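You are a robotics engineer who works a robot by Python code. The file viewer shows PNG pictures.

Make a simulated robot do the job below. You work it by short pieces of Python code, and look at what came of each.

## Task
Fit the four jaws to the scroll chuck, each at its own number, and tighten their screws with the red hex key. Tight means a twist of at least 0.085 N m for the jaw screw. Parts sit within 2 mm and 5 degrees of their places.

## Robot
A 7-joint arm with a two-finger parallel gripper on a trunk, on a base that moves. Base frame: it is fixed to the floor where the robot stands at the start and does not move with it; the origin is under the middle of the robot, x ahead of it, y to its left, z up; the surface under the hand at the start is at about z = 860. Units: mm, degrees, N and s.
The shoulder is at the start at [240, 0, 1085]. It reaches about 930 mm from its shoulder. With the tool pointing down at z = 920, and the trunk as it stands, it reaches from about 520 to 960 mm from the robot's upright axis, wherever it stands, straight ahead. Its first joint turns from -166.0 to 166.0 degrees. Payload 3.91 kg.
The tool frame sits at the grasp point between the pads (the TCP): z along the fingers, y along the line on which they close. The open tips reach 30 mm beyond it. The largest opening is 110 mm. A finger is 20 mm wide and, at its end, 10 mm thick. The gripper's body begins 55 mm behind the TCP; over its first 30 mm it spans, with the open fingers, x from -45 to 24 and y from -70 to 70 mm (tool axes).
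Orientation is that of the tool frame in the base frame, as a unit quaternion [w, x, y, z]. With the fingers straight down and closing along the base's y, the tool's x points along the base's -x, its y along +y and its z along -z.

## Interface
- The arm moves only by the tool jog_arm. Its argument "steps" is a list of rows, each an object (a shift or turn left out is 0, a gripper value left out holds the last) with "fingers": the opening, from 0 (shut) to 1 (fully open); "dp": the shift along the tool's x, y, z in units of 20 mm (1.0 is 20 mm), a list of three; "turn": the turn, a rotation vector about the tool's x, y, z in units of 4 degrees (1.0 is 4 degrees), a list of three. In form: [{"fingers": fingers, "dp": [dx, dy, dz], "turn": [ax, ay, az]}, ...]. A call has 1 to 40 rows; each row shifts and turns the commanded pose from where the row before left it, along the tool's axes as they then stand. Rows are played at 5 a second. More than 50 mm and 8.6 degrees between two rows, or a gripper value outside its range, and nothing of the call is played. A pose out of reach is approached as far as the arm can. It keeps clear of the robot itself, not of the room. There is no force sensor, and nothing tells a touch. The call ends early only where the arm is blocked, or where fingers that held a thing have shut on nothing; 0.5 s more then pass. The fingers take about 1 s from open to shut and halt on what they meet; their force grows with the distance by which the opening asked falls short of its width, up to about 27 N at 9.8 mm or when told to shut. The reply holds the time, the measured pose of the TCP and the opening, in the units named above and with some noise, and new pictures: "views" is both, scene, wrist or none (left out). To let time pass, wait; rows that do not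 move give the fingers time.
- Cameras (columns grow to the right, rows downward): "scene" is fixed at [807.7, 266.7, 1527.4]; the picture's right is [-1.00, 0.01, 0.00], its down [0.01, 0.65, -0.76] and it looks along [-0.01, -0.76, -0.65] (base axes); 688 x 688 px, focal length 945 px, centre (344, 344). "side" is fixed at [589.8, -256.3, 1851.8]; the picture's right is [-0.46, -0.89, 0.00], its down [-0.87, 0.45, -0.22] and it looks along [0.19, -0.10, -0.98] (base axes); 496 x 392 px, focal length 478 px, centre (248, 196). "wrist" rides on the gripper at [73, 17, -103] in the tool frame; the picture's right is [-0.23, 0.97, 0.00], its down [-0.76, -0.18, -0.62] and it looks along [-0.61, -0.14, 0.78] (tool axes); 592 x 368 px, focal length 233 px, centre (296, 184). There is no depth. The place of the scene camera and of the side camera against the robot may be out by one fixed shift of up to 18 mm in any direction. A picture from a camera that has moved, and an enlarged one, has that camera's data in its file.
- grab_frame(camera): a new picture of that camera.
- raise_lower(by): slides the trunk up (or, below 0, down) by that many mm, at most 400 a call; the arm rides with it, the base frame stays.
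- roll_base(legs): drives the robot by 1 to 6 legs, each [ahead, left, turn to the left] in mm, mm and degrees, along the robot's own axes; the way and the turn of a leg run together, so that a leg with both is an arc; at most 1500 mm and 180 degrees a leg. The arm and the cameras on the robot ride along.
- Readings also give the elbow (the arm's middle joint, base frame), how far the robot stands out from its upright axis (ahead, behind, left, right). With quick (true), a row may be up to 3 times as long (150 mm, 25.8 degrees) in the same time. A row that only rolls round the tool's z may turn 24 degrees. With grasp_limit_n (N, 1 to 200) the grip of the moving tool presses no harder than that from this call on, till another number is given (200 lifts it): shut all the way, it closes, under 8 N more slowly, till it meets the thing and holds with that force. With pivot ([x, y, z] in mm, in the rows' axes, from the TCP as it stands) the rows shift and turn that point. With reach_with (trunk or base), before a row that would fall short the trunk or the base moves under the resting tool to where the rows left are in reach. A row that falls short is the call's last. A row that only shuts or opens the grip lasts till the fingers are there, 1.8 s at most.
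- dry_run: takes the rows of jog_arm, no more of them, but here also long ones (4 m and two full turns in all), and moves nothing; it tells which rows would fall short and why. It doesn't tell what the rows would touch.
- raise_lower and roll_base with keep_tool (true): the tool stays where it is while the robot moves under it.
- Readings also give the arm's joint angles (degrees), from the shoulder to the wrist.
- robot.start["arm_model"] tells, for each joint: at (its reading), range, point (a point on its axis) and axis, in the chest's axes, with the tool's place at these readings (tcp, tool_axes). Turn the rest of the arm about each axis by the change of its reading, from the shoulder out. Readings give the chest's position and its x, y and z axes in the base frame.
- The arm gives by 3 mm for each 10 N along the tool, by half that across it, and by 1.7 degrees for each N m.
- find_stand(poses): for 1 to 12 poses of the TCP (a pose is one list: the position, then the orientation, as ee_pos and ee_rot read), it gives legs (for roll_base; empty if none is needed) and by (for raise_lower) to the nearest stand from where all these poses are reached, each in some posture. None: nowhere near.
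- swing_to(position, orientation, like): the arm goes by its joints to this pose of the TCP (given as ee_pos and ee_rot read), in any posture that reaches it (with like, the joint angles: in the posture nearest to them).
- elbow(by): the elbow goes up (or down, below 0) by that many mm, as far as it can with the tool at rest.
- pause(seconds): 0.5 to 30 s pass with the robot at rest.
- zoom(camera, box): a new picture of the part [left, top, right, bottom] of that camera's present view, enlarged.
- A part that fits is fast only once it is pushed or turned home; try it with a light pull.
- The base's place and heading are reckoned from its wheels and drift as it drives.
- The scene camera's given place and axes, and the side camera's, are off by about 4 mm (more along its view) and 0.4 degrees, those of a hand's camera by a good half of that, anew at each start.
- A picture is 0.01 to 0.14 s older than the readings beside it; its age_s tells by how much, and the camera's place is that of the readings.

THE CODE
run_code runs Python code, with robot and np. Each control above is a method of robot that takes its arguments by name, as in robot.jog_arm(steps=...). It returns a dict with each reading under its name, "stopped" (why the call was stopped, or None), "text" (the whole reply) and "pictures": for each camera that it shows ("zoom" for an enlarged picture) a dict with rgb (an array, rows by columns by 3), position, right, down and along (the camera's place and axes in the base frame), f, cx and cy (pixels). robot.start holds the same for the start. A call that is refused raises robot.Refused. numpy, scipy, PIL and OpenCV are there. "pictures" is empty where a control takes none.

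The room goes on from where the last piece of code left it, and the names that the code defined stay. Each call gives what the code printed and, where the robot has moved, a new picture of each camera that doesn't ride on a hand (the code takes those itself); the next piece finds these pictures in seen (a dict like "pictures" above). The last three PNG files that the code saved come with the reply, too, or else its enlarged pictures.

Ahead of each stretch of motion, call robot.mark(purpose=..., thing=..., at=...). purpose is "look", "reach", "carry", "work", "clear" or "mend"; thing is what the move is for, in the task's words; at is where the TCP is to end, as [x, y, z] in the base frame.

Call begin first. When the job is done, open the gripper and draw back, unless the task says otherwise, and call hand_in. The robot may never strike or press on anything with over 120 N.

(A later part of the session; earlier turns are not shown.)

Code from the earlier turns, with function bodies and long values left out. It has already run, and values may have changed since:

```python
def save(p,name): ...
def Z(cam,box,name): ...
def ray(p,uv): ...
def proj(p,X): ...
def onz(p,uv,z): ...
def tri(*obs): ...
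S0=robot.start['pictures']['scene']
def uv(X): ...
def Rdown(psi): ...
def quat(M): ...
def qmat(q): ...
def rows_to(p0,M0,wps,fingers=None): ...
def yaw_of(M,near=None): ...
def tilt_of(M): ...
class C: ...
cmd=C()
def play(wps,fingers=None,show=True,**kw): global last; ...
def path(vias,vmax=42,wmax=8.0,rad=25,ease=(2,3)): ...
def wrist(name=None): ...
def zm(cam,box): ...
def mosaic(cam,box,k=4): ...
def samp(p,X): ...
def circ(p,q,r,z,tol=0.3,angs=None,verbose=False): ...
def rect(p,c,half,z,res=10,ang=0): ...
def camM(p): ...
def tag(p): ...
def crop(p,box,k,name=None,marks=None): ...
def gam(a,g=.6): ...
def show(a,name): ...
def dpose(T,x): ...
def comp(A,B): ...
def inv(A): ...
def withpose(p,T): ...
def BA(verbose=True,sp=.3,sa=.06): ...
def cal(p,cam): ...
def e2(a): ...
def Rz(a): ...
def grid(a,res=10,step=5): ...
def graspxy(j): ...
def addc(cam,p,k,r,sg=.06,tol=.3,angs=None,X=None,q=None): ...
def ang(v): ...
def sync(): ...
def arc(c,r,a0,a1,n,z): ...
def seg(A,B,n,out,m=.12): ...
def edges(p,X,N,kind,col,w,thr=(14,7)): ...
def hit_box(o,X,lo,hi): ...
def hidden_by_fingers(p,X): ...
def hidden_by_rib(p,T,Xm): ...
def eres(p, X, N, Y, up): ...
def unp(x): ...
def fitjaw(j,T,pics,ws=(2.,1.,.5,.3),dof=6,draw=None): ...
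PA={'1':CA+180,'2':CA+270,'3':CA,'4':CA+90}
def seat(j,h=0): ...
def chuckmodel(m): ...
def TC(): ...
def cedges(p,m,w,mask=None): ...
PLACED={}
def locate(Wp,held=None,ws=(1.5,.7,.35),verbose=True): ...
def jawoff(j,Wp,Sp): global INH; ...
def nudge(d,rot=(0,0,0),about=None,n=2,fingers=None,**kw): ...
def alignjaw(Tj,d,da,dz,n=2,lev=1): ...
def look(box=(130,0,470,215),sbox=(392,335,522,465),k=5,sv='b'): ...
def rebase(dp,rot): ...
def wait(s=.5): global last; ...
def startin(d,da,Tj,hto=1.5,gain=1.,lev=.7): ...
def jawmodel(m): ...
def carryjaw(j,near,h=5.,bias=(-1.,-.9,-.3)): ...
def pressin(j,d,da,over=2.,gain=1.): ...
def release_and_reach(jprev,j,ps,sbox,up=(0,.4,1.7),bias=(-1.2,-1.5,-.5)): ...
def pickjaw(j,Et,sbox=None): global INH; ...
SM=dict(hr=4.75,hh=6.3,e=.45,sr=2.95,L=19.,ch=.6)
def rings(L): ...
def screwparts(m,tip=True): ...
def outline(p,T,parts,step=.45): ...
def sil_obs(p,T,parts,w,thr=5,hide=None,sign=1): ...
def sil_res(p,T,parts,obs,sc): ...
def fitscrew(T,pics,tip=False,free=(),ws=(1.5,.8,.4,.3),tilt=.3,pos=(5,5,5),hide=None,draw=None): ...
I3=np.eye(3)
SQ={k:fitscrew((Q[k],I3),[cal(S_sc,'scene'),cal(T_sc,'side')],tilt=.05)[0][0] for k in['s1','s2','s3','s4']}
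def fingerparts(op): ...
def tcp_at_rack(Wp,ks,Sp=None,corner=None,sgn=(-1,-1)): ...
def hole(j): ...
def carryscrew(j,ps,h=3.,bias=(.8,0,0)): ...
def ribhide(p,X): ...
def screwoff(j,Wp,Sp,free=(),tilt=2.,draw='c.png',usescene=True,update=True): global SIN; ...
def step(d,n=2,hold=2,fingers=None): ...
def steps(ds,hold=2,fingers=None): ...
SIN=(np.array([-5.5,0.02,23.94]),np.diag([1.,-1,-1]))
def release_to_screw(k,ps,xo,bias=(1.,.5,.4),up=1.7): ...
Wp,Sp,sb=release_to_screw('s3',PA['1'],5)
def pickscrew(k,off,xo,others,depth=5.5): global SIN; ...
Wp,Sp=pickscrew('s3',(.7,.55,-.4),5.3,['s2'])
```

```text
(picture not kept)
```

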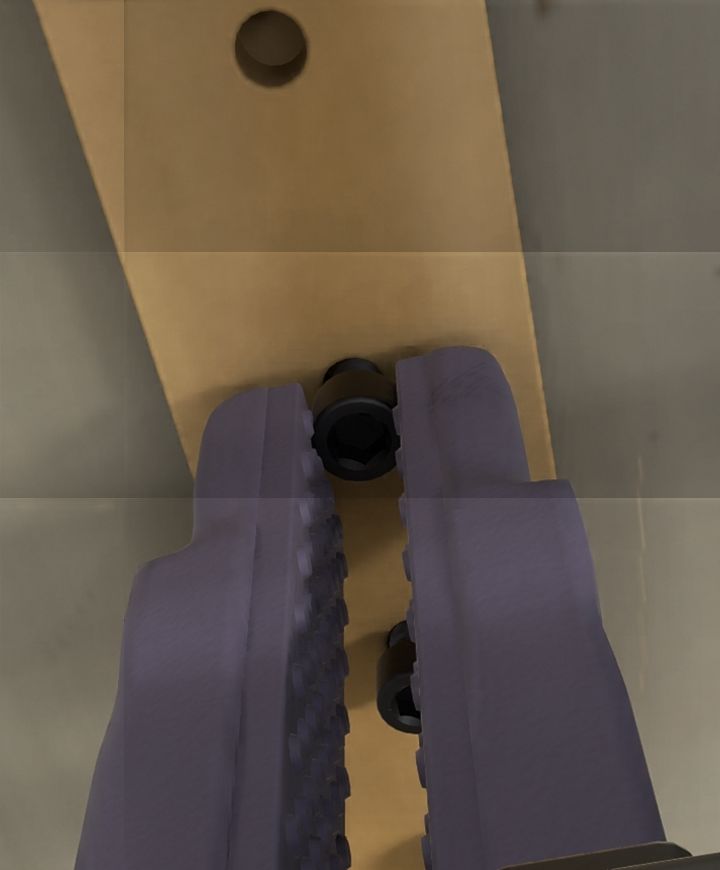

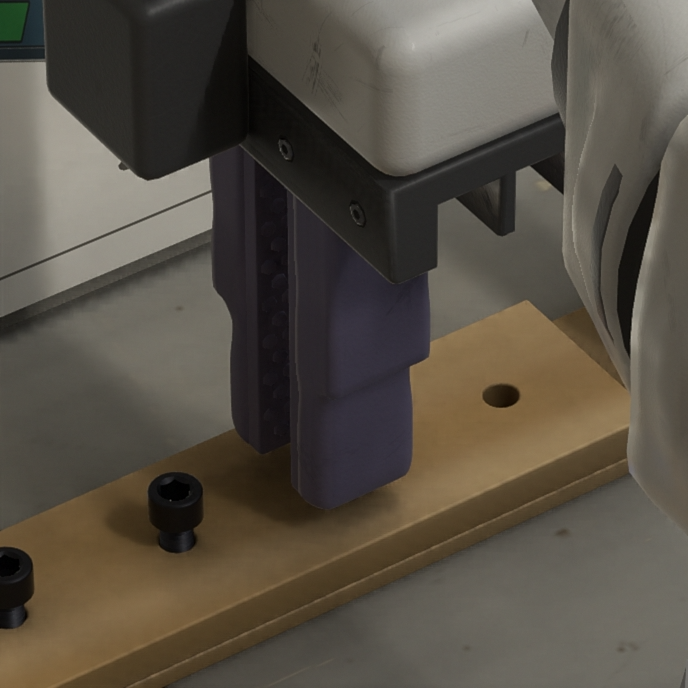

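```python
carryscrew('3',PA['1'],h=2.8,bias=(-.2,.4,-.8))
SB3=(380,340,495,455)
Wp,Sp=look(sbox=SB3,sv='b');Tsw,d,m=screwoff('3',Wp,Sp,tilt=1.)
```

```text
14
t 83.4 cmd [ 735.02 -349.32  983.47] 212.77 meas [ 733.4 -350.2  981.7] 212.99 err [-1.62 -0.88 -1.77] tilt [-0.14  0.08] open 8.6 q [-64.1, 98.1, 80.2, 110.9, 78.7, 96.3, 68.3] stopped None
 locate: n 413 mad 0.013 true-read [ 0.95  1.52  1.12 -0.02  0.18 -0.05]
 screw top [ 730.07 -351.26  958.81] tilt [ 0.82 -0.35] {} n [17, 0] mad 0.01
 in hand [ 4.89  0.07 24.04] axis [-0.26 -0.52] was [ 4.87  0.   24.11] [0. 0.]
 TIP offset from jaw hole [-0.93  0.41  3.05] tilt [ 0.82 -0.35] | true-cmd [-0.67  0.64 -0.64]
at 83 s; pictures: scene, side, b.png, c.png
```

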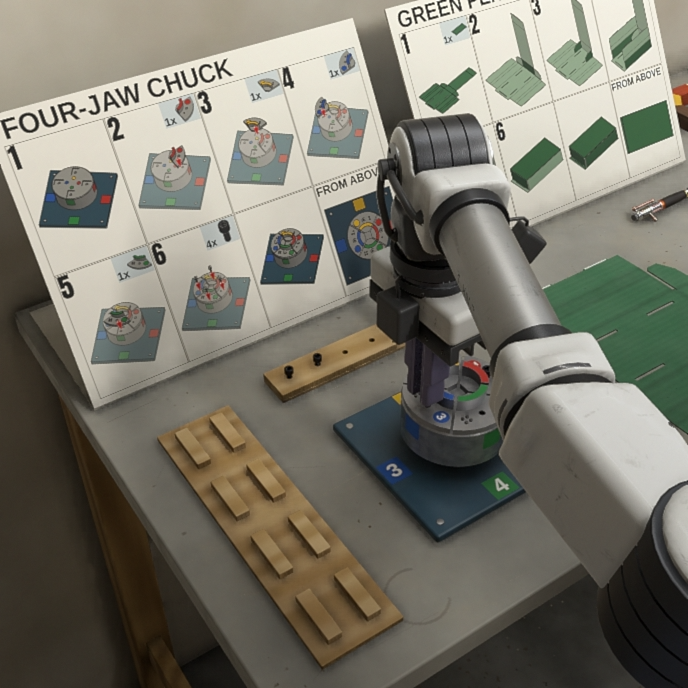

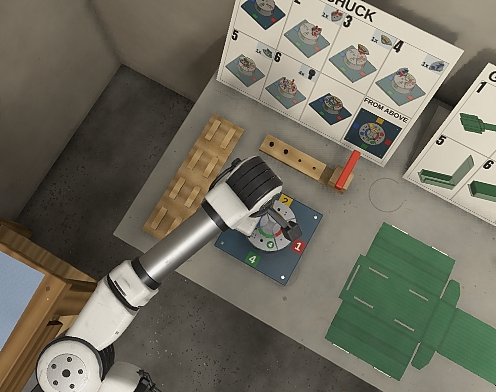

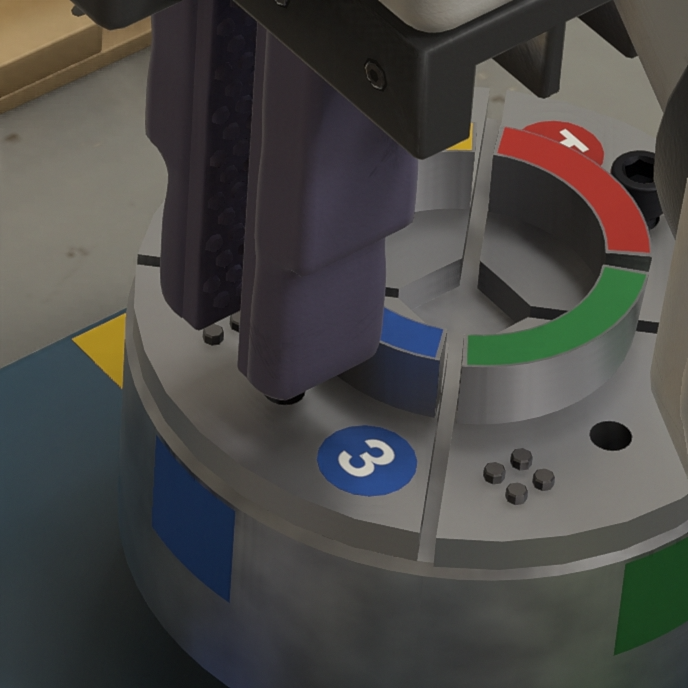

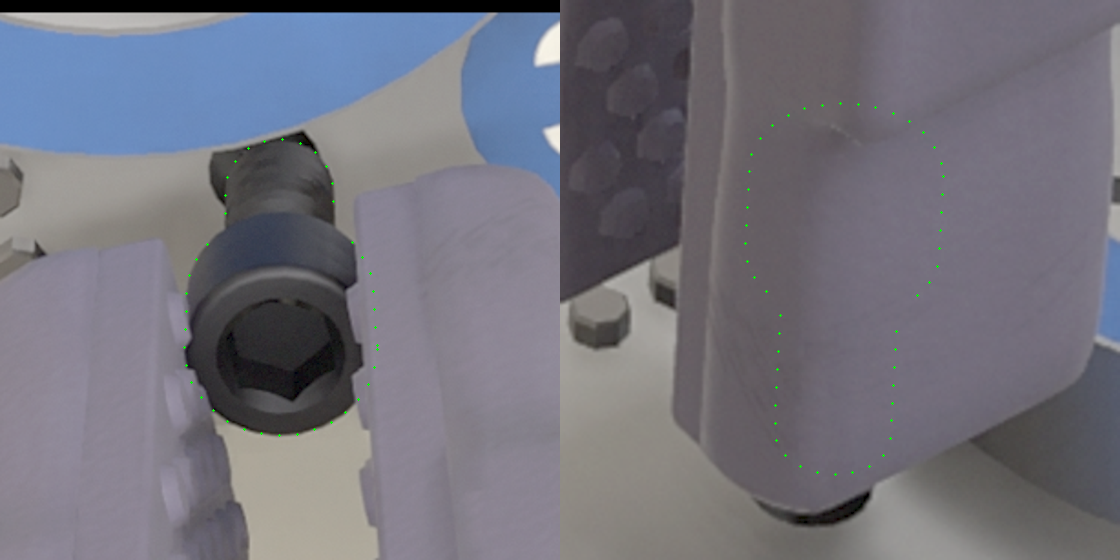

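```python
SIN=(np.array([4.89,0.03,24.05]),np.diag([1.,-1,-1]))
steps([(.5,-.25,-1.5),(.5,-.25,-3)])
Wp,Sp=look(sbox=SB3,sv='');Tsw,d,m=screwoff('3',Wp,Sp,tilt=.6,update=False)
```

```text
t 84.3 cmd [ 735.52 -349.57  980.47] 212.77 meas [ 734.5 -349.2  979.4] 212.99 err [-1.02  0.37 -1.07] tilt [-0.17  0.19] open 8.6 q [-63.9, 97.9, 80.5, 110.8, 79.1, 96.0, 68.3] stopped None
 locate: n 411 mad 0.013 true-read [ 0.82 -0.46  0.26 -0.12  0.14 -0.04]
 screw top [ 731.02 -352.26  955.67] tilt [ 0.45 -0.36] {} n [18, 0] mad 0.01
 in hand [ 4.92  0.07 24.01] axis [ 0.04 -0.32] was [ 4.89  0.03 24.05] [0. 0.]
 TIP offset from jaw hole [ 0.14 -0.58 -0.08] tilt [ 0.45 -0.36] | true-cmd [-0.2  -0.09 -0.81]
at 84 s; pictures: scene, side, n.png, c.png
```

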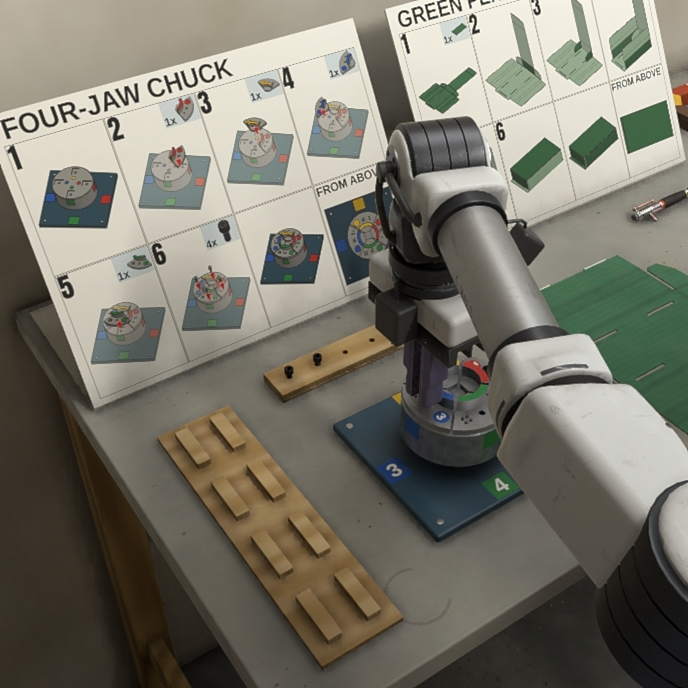

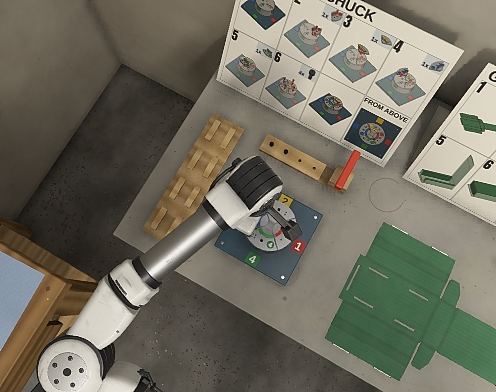

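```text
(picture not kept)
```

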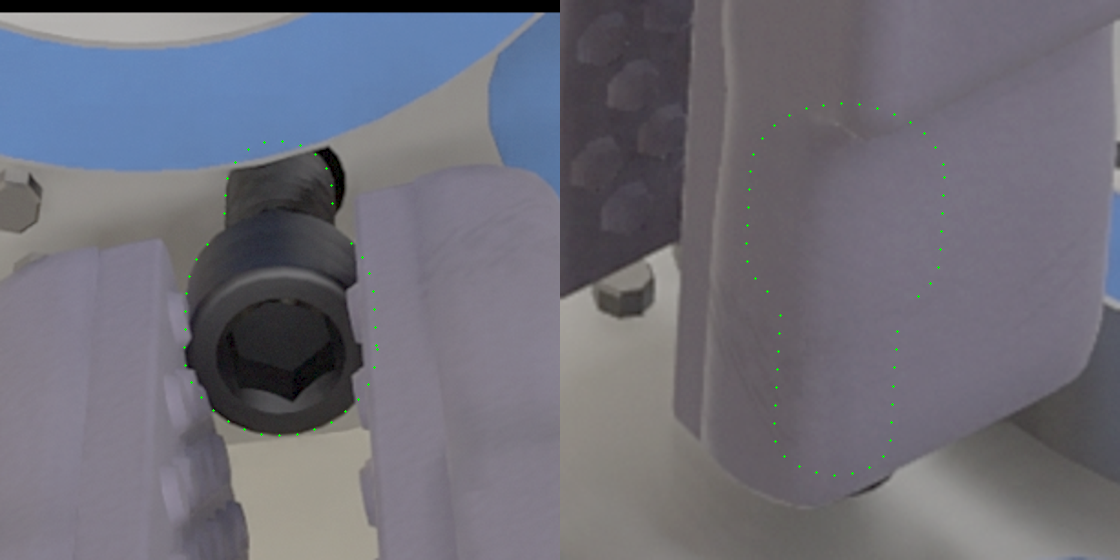

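```python
def insertscrew(j,d,sbx,gain=.9):
    th=seat(j)[0]-hole(j);a=(th*.5-d)*gain
    steps([(a[0],a[1],0),(a[0],a[1],-.8-max(d[2],0)),(a[0],a[1],-2.8-d[2])],hold=1)
    Wp,Sp=look(sbox=sbx,sv='');Tsw,d,m=screwoff(j,Wp,Sp,tilt=.6,update=False)
    if d[2]>-2.0: print('NOT IN');return Tsw,d
    a=(th-d)*.7;robot.mark(purpose='work',thing='jaw screw',at=[float(cmd.p[0]),float(cmd.p[1]),970.])
    dz=-9.6-d[2];steps([(a[0],a[1],dz*.4),(a[0],a[1],dz*.8),(a[0],a[1],dz-.5),(a[0],a[1],dz-1.5)])
    Wp,Sp=look(sbox=sbx,sv='');Tsw,d,m=screwoff(j,Wp,Sp,tilt=.6,update=False);print('from thread axis',d-th);return Tsw,d
Tsw,d=insertscrew('3',d,SB3)
```

```text
t 85.2 cmd [ 735.45 -348.88  977.75] 212.77 meas [ 736.6 -349.   975.4] 212.99 err [ 1.15 -0.12 -2.35] tilt [-0.14  0.08] open 8.6 q [-64.1, 97.7, 80.9, 110.9, 79.4, 95.8, 68.5] stopped None
 locate: n 401 mad 0.024 true-read [-0.35  0.27  0.87 -0.03  0.18 -0.06]
 screw top [ 731.93 -351.3   952.27] tilt [ 0.34 -0.04] {} n [16, 0] mad 0.011
 in hand [ 4.92  0.09 24.03] axis [-0.02  0.  ] was [ 4.89  0.03 24.05] [0. 0.]
 TIP offset from jaw hole [ 1.09  0.27 -3.49] tilt [ 0.34 -0.04] | true-cmd [ 0.8   0.15 -1.48]
t 86.7 cmd [ 734.77 -348.8   970.14] 212.77 meas [ 734.6 -349.   970.4] 212.99 err [-0.17 -0.2   0.26] tilt [-0.17  0.19] open 8.6 q [-64.2, 97.3, 81.4, 111.3, 79.9, 95.4, 68.2] stopped None
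 locate: n 405 mad 0.022 true-read [ 0.3   0.32  0.47 -0.08  0.18 -0.06]
 screw top [ 730.47 -351.39  946.84] tilt [ 0.37 -0.09] {} n [12, 0] mad 0.003
 in hand [ 5.09  0.02 24.05] axis [-0.02  0.  ] was [ 4.89  0.03 24.05] [0. 0.]
 TIP offset from jaw hole [-0.38  0.2  -8.91] tilt [ 0.37 -0.09] | true-cmd [0.13 0.12 0.73]
from thread axis [-0.51 -0.18 -8.94]
at 87 s; pictures: scene, side, n.png, c.png
```

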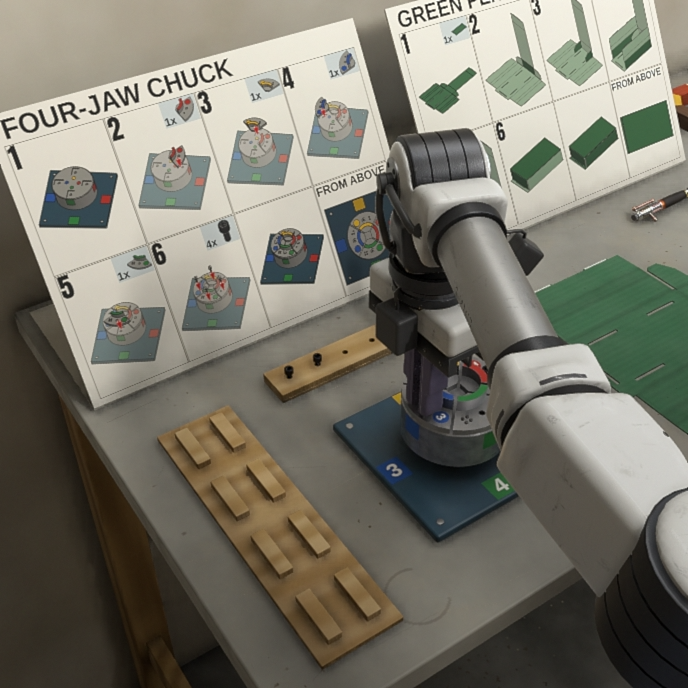

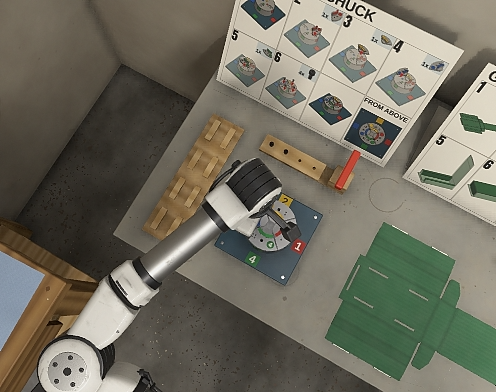

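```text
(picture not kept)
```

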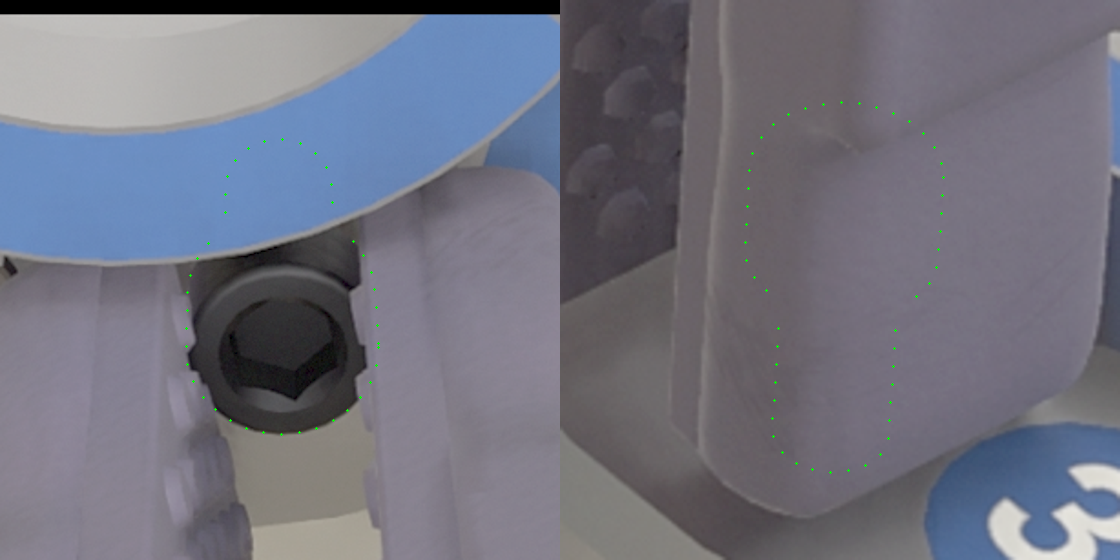

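```python
steps([(.35,.12,.9),(.45,.18,.5),(.45,.18,-.5)])
Wp,Sp=look(sbox=SB3,sv='');Tsw,d,m=screwoff('3',Wp,Sp,tilt=.6,update=False);print('from thread axis',d-(seat('3')[0]-hole('3')))
T=fitjaw('3',PLACED['3'],[cal(Sp,'scene')],dof=3,ws=(1,.6,.3));print(T[0]-seat('3')[0])
```

```text
t 87.8 cmd [ 735.22 -348.62  969.64] 212.77 meas [ 734.6 -348.9  970.4] 212.99 err [-0.62 -0.28  0.76] tilt [-0.28  0.15] open 8.6 q [-64.2, 97.2, 81.4, 111.2, 79.8, 95.4, 68.4] stopped None
 locate: n 405 mad 0.023 true-read [ 0.35  0.26  0.44 -0.15  0.14 -0.12]
 screw top [ 730.47 -351.37  946.83] tilt [0.45 0.01] {} n [12, 0] mad 0.003
 in hand [ 5.09  0.03 24.05] axis [-0.02  0.  ] was [ 4.89  0.03 24.05] [0. 0.]
 TIP offset from jaw hole [-0.4   0.19 -8.93] tilt [0.45 0.01] | true-cmd [-0.27 -0.02  1.21]
from thread axis [-0.53 -0.2  -8.95]
 jaw 3 at [ 731.04 -351.4   936.35] yaw 32.83 tilt [-0.09 -0.  ] n [115] mad 0.019
[ 0.2  -0.23 -0.03]
at 88 s; pictures: scene, side, n.png, c.png
```

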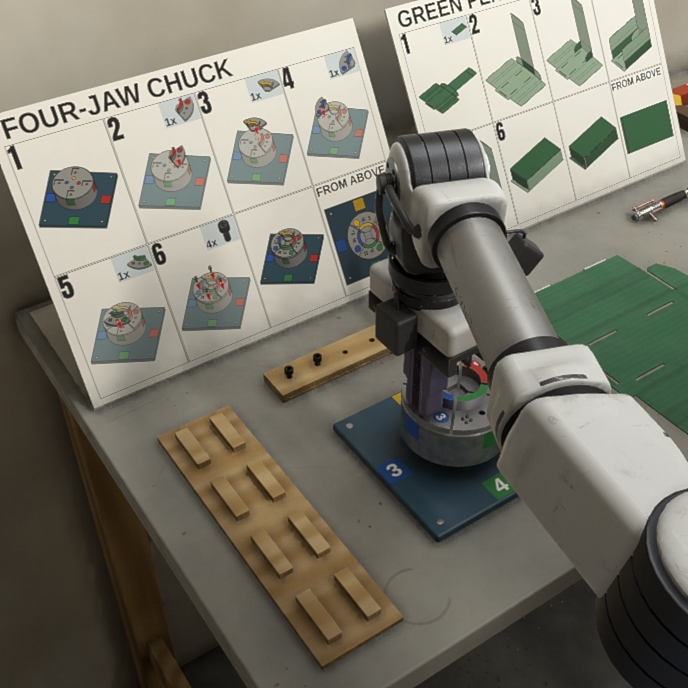

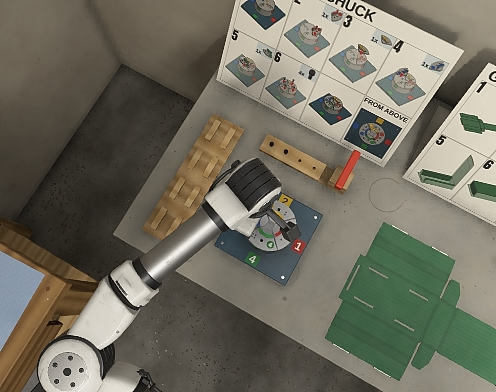

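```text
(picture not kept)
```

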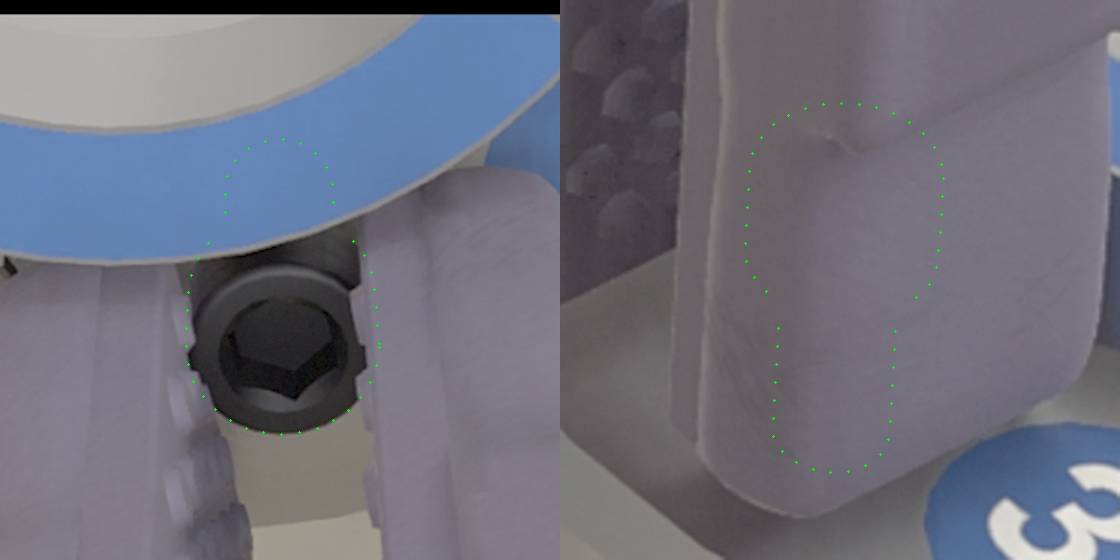

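```python
PLACED['3']=T
Wp,Sp,sb=release_to_screw('s2',PA['2'],-5.3,bias=(0,.2,-1.2),up=1.8)
Tt=zm('side',[228,192,311,258]);save(Tt,'c.png')
```

```text
t 88.8 cmd [ 735.22 -348.62  971.44] 212.77 meas [ 736.1 -349.3  971.1] 212.99 err [ 0.88 -0.68 -0.34] tilt [-0.28  0.15] open 19.6 q [-64.2, 97.3, 81.3, 111.1, 79.8, 95.5, 68.5] stopped None
18
t 93.1 cmd [ 835.15 -485.73  918.  ] 302.77 meas [ 835.6 -485.5  918.2] 303.03 err [0.45 0.23 0.2 ] tilt [0.01 0.26] open 19.6 q [-37.9, 98.9, 95.4, 76.7, 80.1, 87.0, -11.6] stopped None
at 93 s; pictures: scene, side, a.png, b.png, c.png
```

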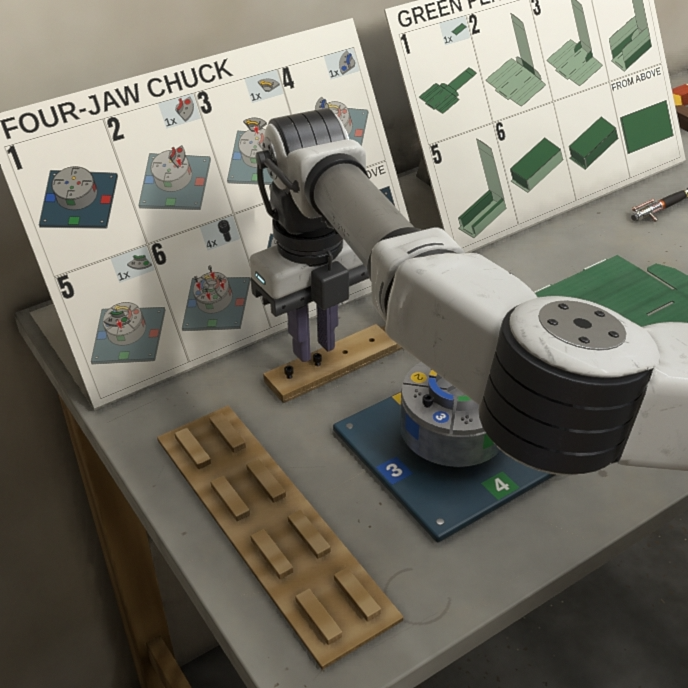

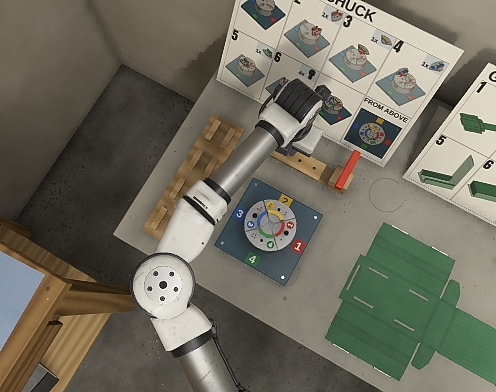

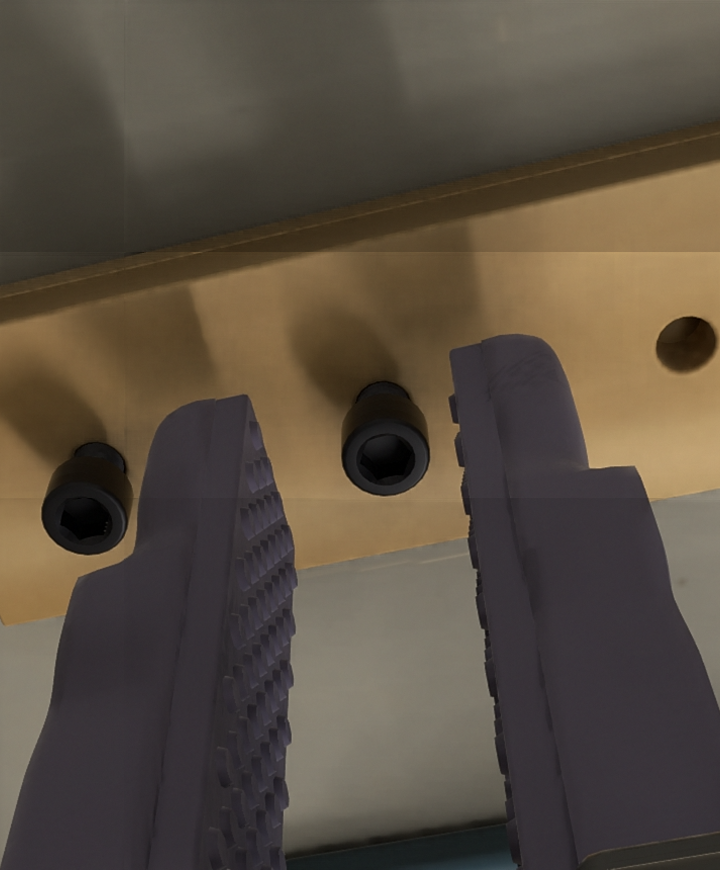

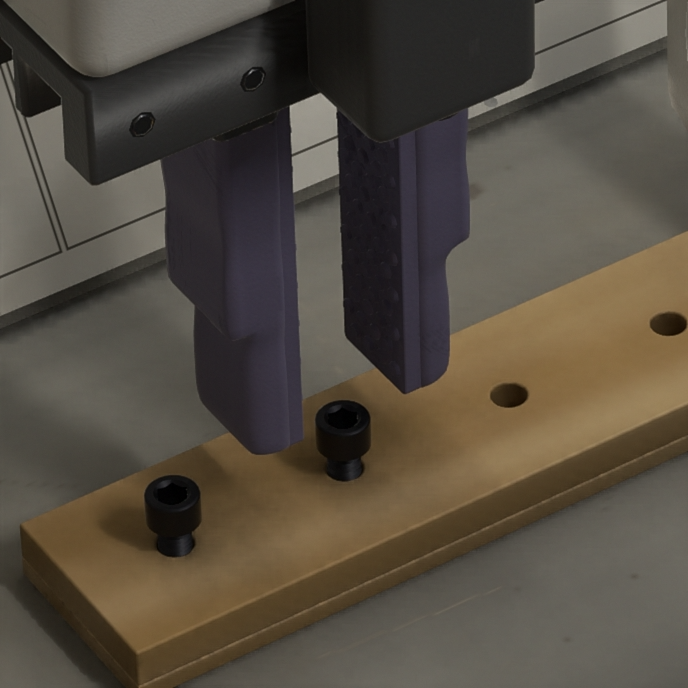

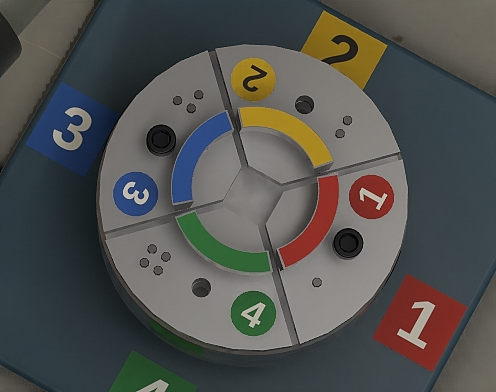

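```python
St=zm('scene',SB3)
T,_=fitscrew((np.r_[seat('3')[0][:2],946.1],I3),[cal(St,'scene'),cal(Tt,'side')],tilt=2);print(T[0]-seat('3')[0])
T,_=fitscrew((np.r_[seat('1')[0][:2],946.12],I3),[cal(Tt,'side')],pos=(5,5,.02),tilt=.1);print(T[0]-seat('1')[0])
for j in '1234':
    PLACED[j]=fitjaw(j,PLACED[j],[cal(Tt,'side')],dof=3,ws=(.6,.3));print(PLACED[j][0]-seat(j)[0])
Et=tcp_at_rack(Wp,['s2','s1'],Sp,(405,394),sgn=(-1,1))
```

```text
screw top [ 730.79 -351.21  946.13] tilt [ 0.2  -0.16] {} n [68, 72] mad 0.027
[-0.05 -0.04  9.75]
 screw top [ 672.25 -388.9   946.12] tilt [ 0.02 -0.05] {} n [71] mad 0.037
[-0.   -0.04  9.74]
 jaw 1 at [ 671.85 -388.85  936.35] yaw 212.6 tilt [0.09 0.03] n [215] mad 0.036
[-0.4   0.01 -0.03]
 jaw 2 at [ 720.31 -399.54  936.35] yaw 302.51 tilt [-0.09  0.06] n [221] mad 0.036
[-0.09 -0.24 -0.03]
 jaw 3 at [ 731.06 -351.42  936.35] yaw 32.73 tilt [-0.09 -0.  ] n [218] mad 0.034
[ 0.21 -0.25 -0.03]
 jaw 4 at [ 682.56 -340.54  936.37] yaw 122.8 tilt [0.04 0.  ] n [222] mad 0.037
[-0.13  0.21 -0.01]
 screw top [ 832.53 -483.67  884.48] tilt [-0.01 -0.  ] {} n [65] mad 0.009
 screw top [ 861.54 -464.82  884.47] tilt [-0. -0.] {} n [43] mad 0.006
 true tcp [ 835.42 -483.76  919.34] -cmd [0.27 1.97 1.34] screw in tool [-3.84  1.25 34.87] cost 3.0
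at 93 s; pictures: 587_zoom.png
```

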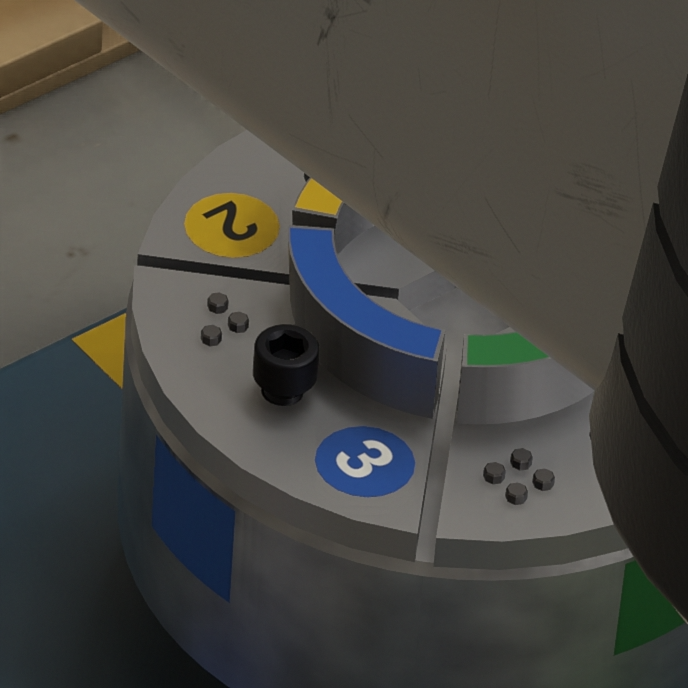

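```python
Wp,Sp=pickscrew('s2',(.3,1.5,.8),-5.3,['s1'])
```

```text
move [-0.3  -1.3  -9.82]
t 94.3 cmd [ 834.85 -487.03  908.18] 302.77 meas [ 835.  -487.2  906.6] 303.03 err [ 0.15 -0.17 -1.58] tilt [-0.05  0.16] open 19.6 q [-37.5, 98.1, 96.1, 76.6, 80.7, 86.2, -11.8] stopped None
 screw top [ 832.27 -482.96  884.48] tilt [-0. -0.] {} n [63] mad 0.012
 screw top [ 861.28 -464.11  884.47] tilt [-0.  0.] {} n [40] mad 0.011
 true tcp [ 835.2  -485.81  908.27] -cmd [0.34 1.21 0.09] screw in tool [-5.5  -0.12 23.81] cost 1.6
t 95.1 cmd [ 834.85 -487.03  908.18] 302.77 meas [ 835.  -487.1  907.1] 303.03 err [ 0.15 -0.07 -1.08] tilt [-0.05  0.16] open 8.9 q [-37.5, 98.1, 96.1, 76.6, 80.7, 86.3, -11.8] stopped None
 in hand [-5.5   0.   23.81]
at 95 s; pictures: scene, side, n.png, a.png, b.png
```

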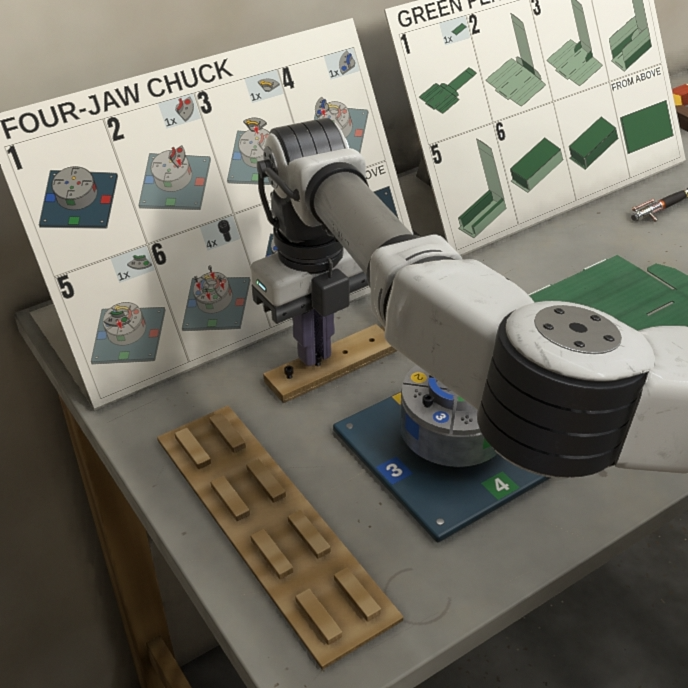

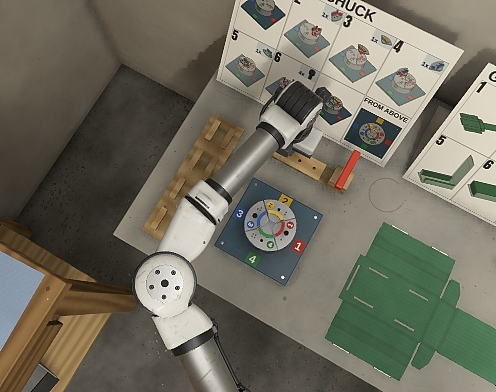

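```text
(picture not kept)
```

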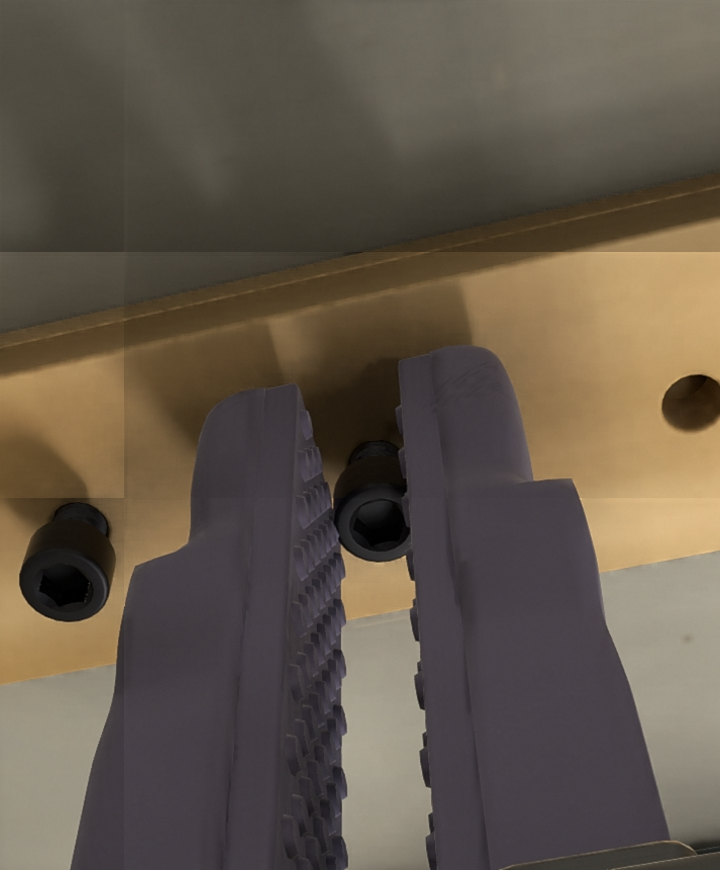

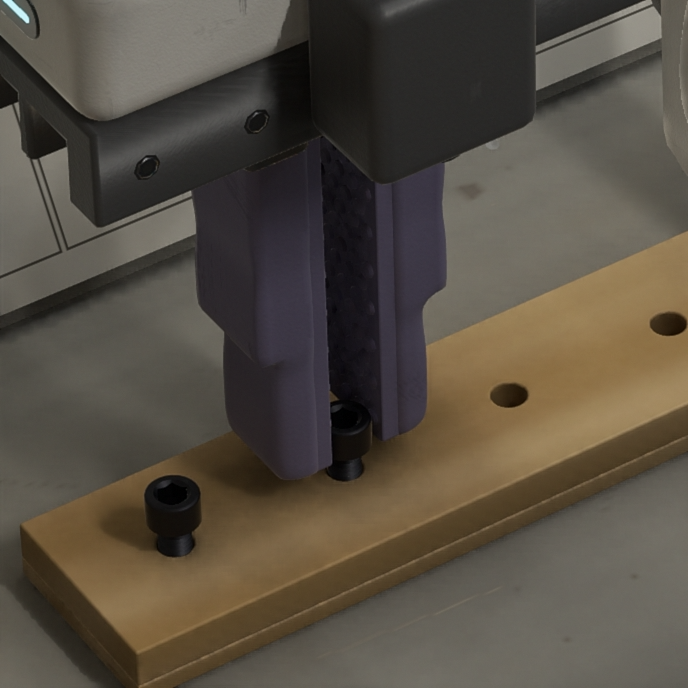

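```python
SIN=(np.array([-5.75,0,24.3]),np.diag([1.,-1,-1]))
carryscrew('2',PA['2'],h=2.6,bias=(-.1,.9,.2))
SB2=(375,305,490,420)
Wp,Sp=look(sbox=SB2,sv='');Tsw,d,m=screwoff('2',Wp,Sp,tilt=1.)
```

```text
13
t 98.4 cmd [ 723.53 -405.27  982.45] 302.77 meas [ 723.5 -406.   981.5] 303.03 err [-0.03 -0.73 -0.95] tilt [-0.05  0.16] open 8.8 q [-56.3, 105.5, 86.1, 107.7, 74.0, 89.1, -25.2] stopped None
 locate: n 175 mad 0.014 true-read [ 0.35  0.36  0.27 -0.07  0.01 -0.18]
 screw top [ 720.88 -400.99  957.35] tilt [0.15 0.69] {} n [14, 26] mad 0.015
 in hand [-5.47 -0.03 24.43] axis [-0.6 -0.5] was [-5.75  0.   24.3 ] [0. 0.]
 TIP offset from jaw hole [ 0.51 -1.69  1.61] tilt [0.15 0.69] | true-cmd [ 0.32 -0.36 -0.67]
at 98 s; pictures: scene, side, n.png, c.png
```

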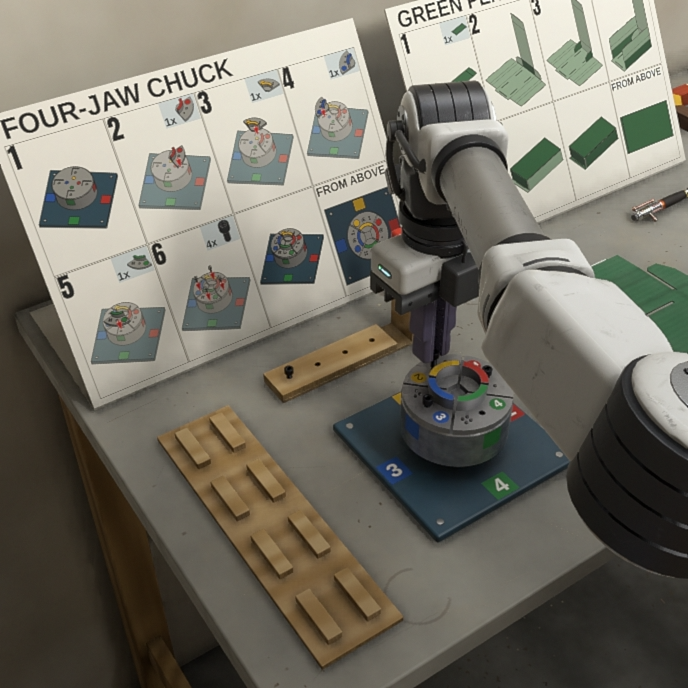

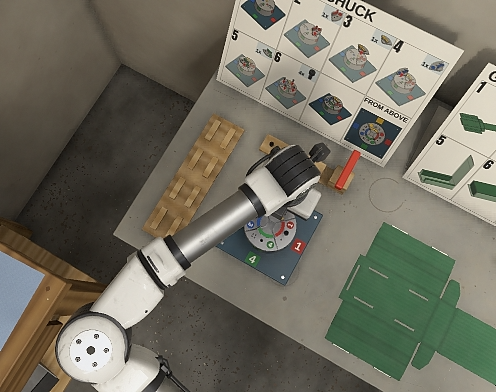

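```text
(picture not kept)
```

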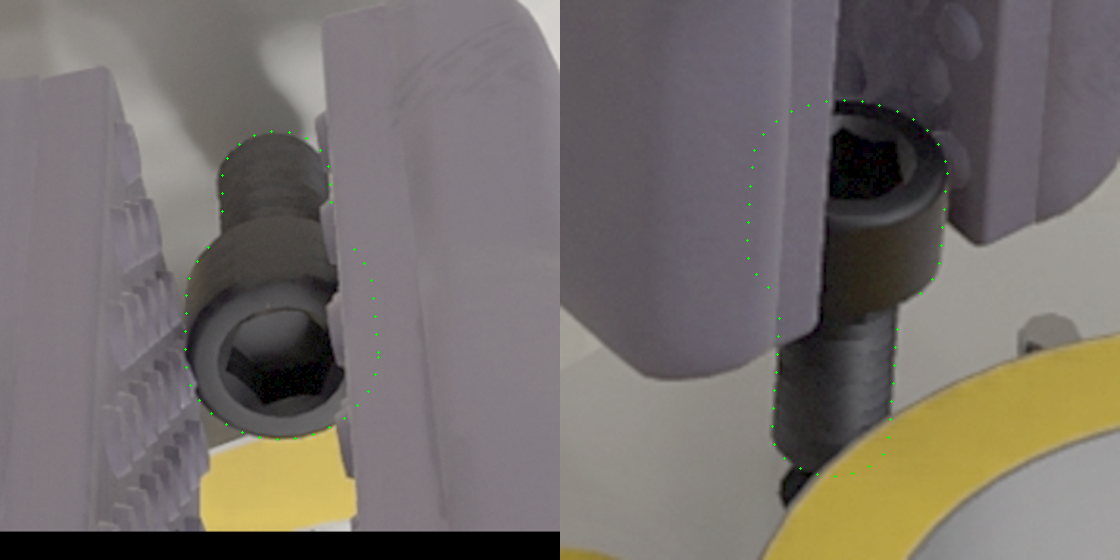

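```python
steps([(-.4,1.35,-.5),(-.4,1.35,-1.3)])
Wp,Sp=look(sbox=SB2,sv='');Tsw,d,m=screwoff('2',Wp,Sp,tilt=.6)
```

```text
t 99.3 cmd [ 723.13 -403.92  981.15] 302.77 meas [ 723.1 -404.8  980.1] 303.03 err [-0.03 -0.88 -1.05] tilt [-0.05  0.16] open 8.8 q [-56.7, 105.5, 86.2, 108.0, 74.0, 89.0, -25.2] stopped None
 locate: n 176 mad 0.015 true-read [ 0.44  1.52  0.64 -0.1  -0.01 -0.18]
 screw top [ 720.62 -398.71  956.36] tilt [-0.04 -0.17] {} n [20, 15] mad 0.015
 in hand [-5.39 -0.03 24.39] axis [0.05 0.13] was [-5.47 -0.03 24.43] [-0.6 -0.5]
 TIP offset from jaw hole [0.32 0.88 0.61] tilt [-0.04 -0.17] | true-cmd [ 0.41  0.64 -0.41]
at 99 s; pictures: scene, side, n.png, c.png
```

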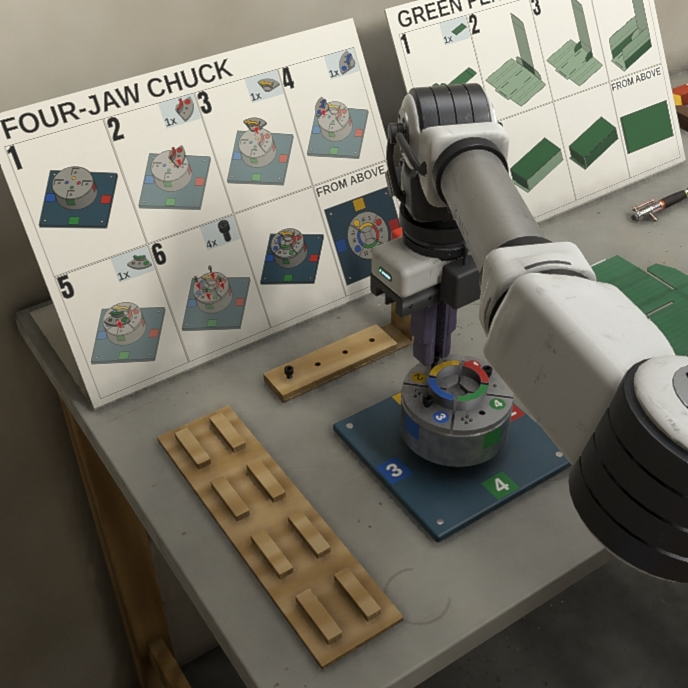

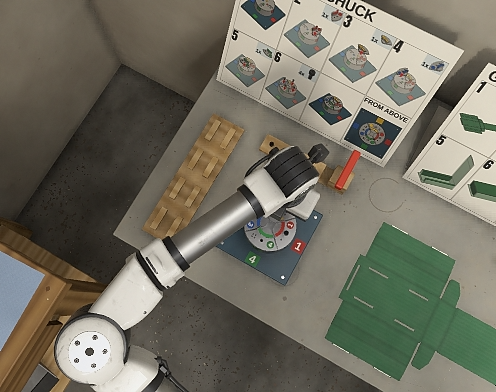

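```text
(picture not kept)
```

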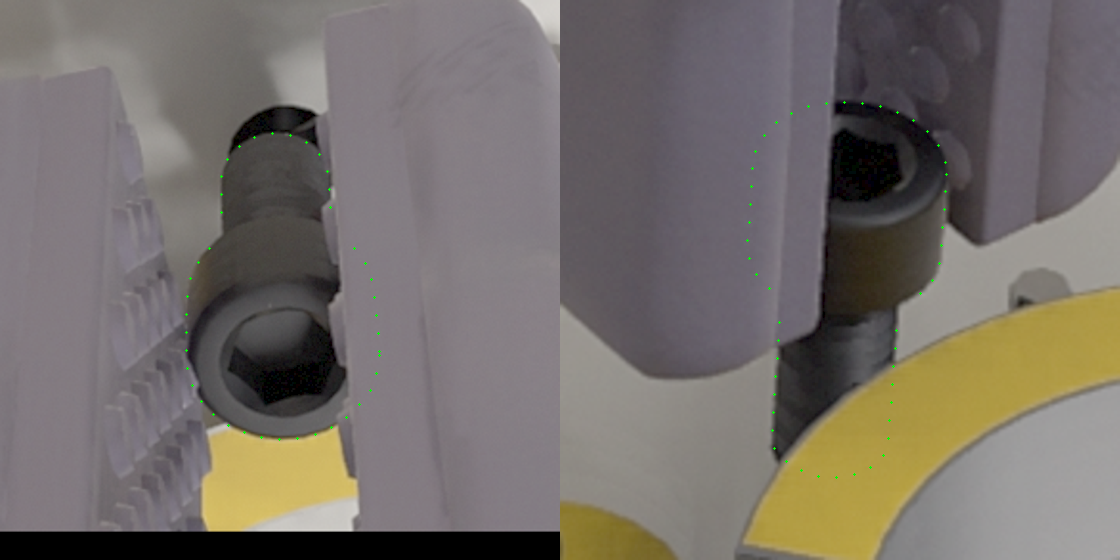

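```python
Tsw,d=insertscrew('2',d,SB2,gain=.65)
```

```text
t 100.2 cmd [ 722.94 -404.42  977.74] 302.77 meas [ 722.5 -404.4  975.8] 303.13 err [-0.44  0.02 -1.94] tilt [-0.05  0.16] open 8.8 q [-56.5, 105.3, 86.5, 108.1, 74.4, 88.7, -25.3] stopped None
 locate: n 174 mad 0.016 true-read [ 1.1   0.26  1.42 -0.09 -0.02 -0.28]
 screw top [ 720.83 -399.29  953.76] tilt [0.46 0.48] {} n [10, 7] mad 0.022
 in hand [-5.55 -0.29 23.46] axis [-0.22 -0.66] was [-5.39 -0.03 24.39] [0.05 0.13]
 TIP offset from jaw hole [ 0.36  0.09 -1.99] tilt [0.46 0.48] | true-cmd [ 0.66  0.28 -0.52]
NOT IN
at 100 s; pictures: scene, side, n.png, c.png
```

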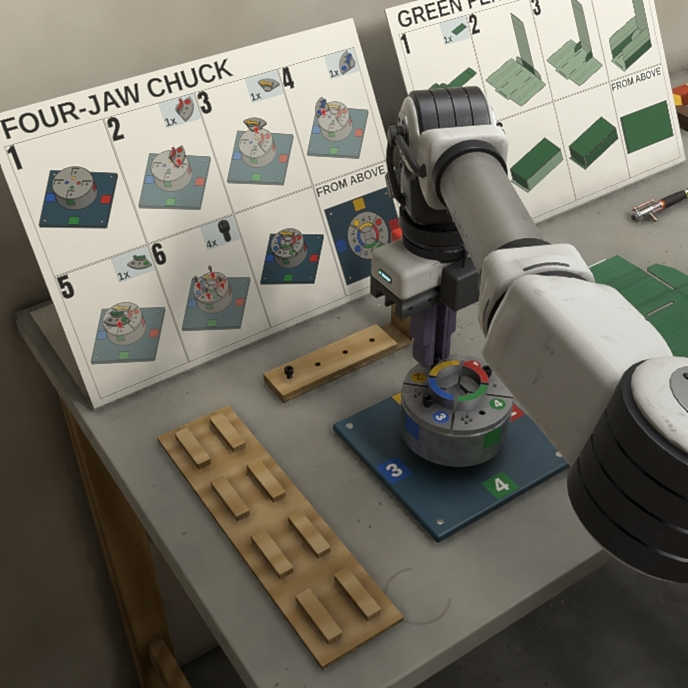

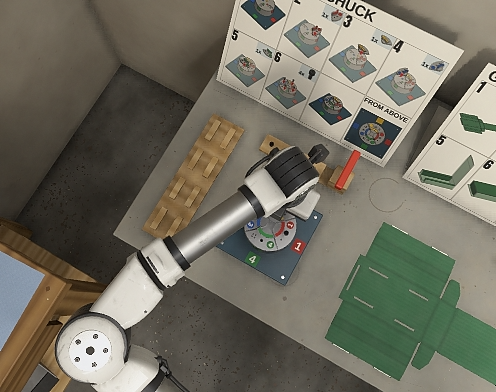

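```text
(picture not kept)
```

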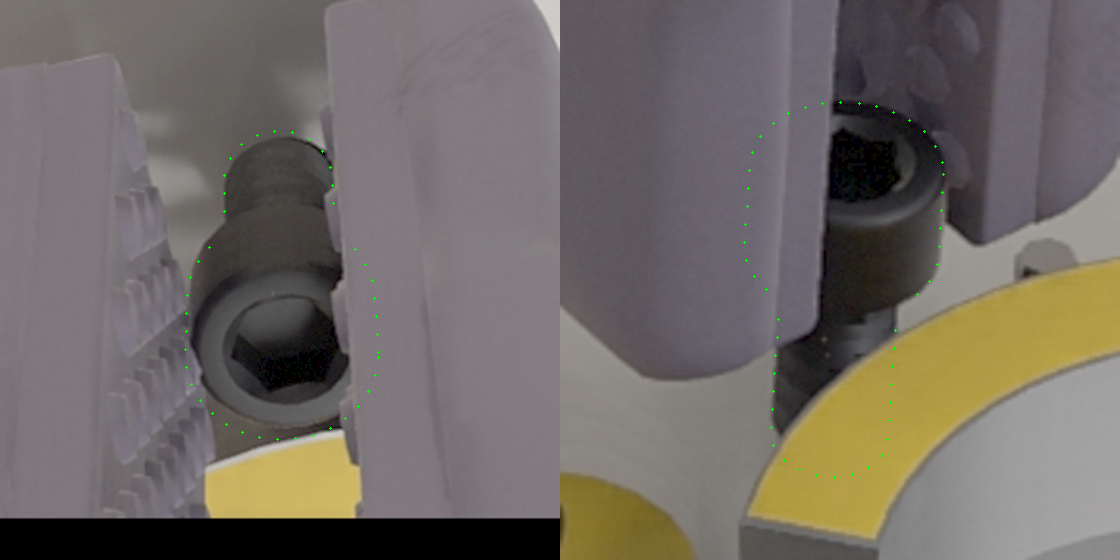

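```python
def tipoff(j,sbx):
    Wp,Sp=look(sbox=sbx,sv='b');E=locate(Wp)['ee'];T=comp(E,SIN);d=T[0]-T[1][:,2]*SM['L']-hole(j)
    print(' top',T[0],'TIP offset',d,'from thread axis',(d-(seat(j)[0]-hole(j)))[:2],'true-cmd',E[0]-cmd.p);return d
def finishscrew(j,d,sbx):
    th=seat(j)[0]-hole(j);a=(th-d)*.6;robot.mark(purpose='work',thing='jaw screw',at=[float(cmd.p[0]),float(cmd.p[1]),970.])
    dz=-9.6-d[2];steps([(a[0],a[1],dz*.4),(a[0],a[1],dz*.8),(a[0],a[1],dz-.5),(a[0],a[1],dz-1.5)]);return tipoff(j,sbx)
d=tipoff('2',SB2);d=finishscrew('2',d,SB2)
```

```text
locate: n 174 mad 0.014 true-read [ 1.11  0.26  1.42 -0.09 -0.02 -0.27]
 top [ 720.7  -399.57  952.84] TIP offset [ 0.41  0.03 -2.91] from thread axis [ 0.31 -0.21] true-cmd [ 0.67  0.28 -0.51]
t 101.5 cmd [ 722.76 -404.29  969.54] 302.77 meas [ 722.8 -404.   969.9] 303.03 err [0.04 0.29 0.36] tilt [-0.05  0.16] open 8.8 q [-56.6, 104.8, 87.2, 108.4, 75.0, 88.2, -25.5] stopped None
 locate: n 167 mad 0.015 true-read [ 0.49  0.2   0.76 -0.09 -0.03 -0.2 ]
 top [ 720.38 -399.23  946.28] TIP offset [ 0.09  0.36 -9.47] from thread axis [-0.01  0.12] true-cmd [0.53 0.49 1.11]
at 102 s; pictures: scene, side, b.png
```

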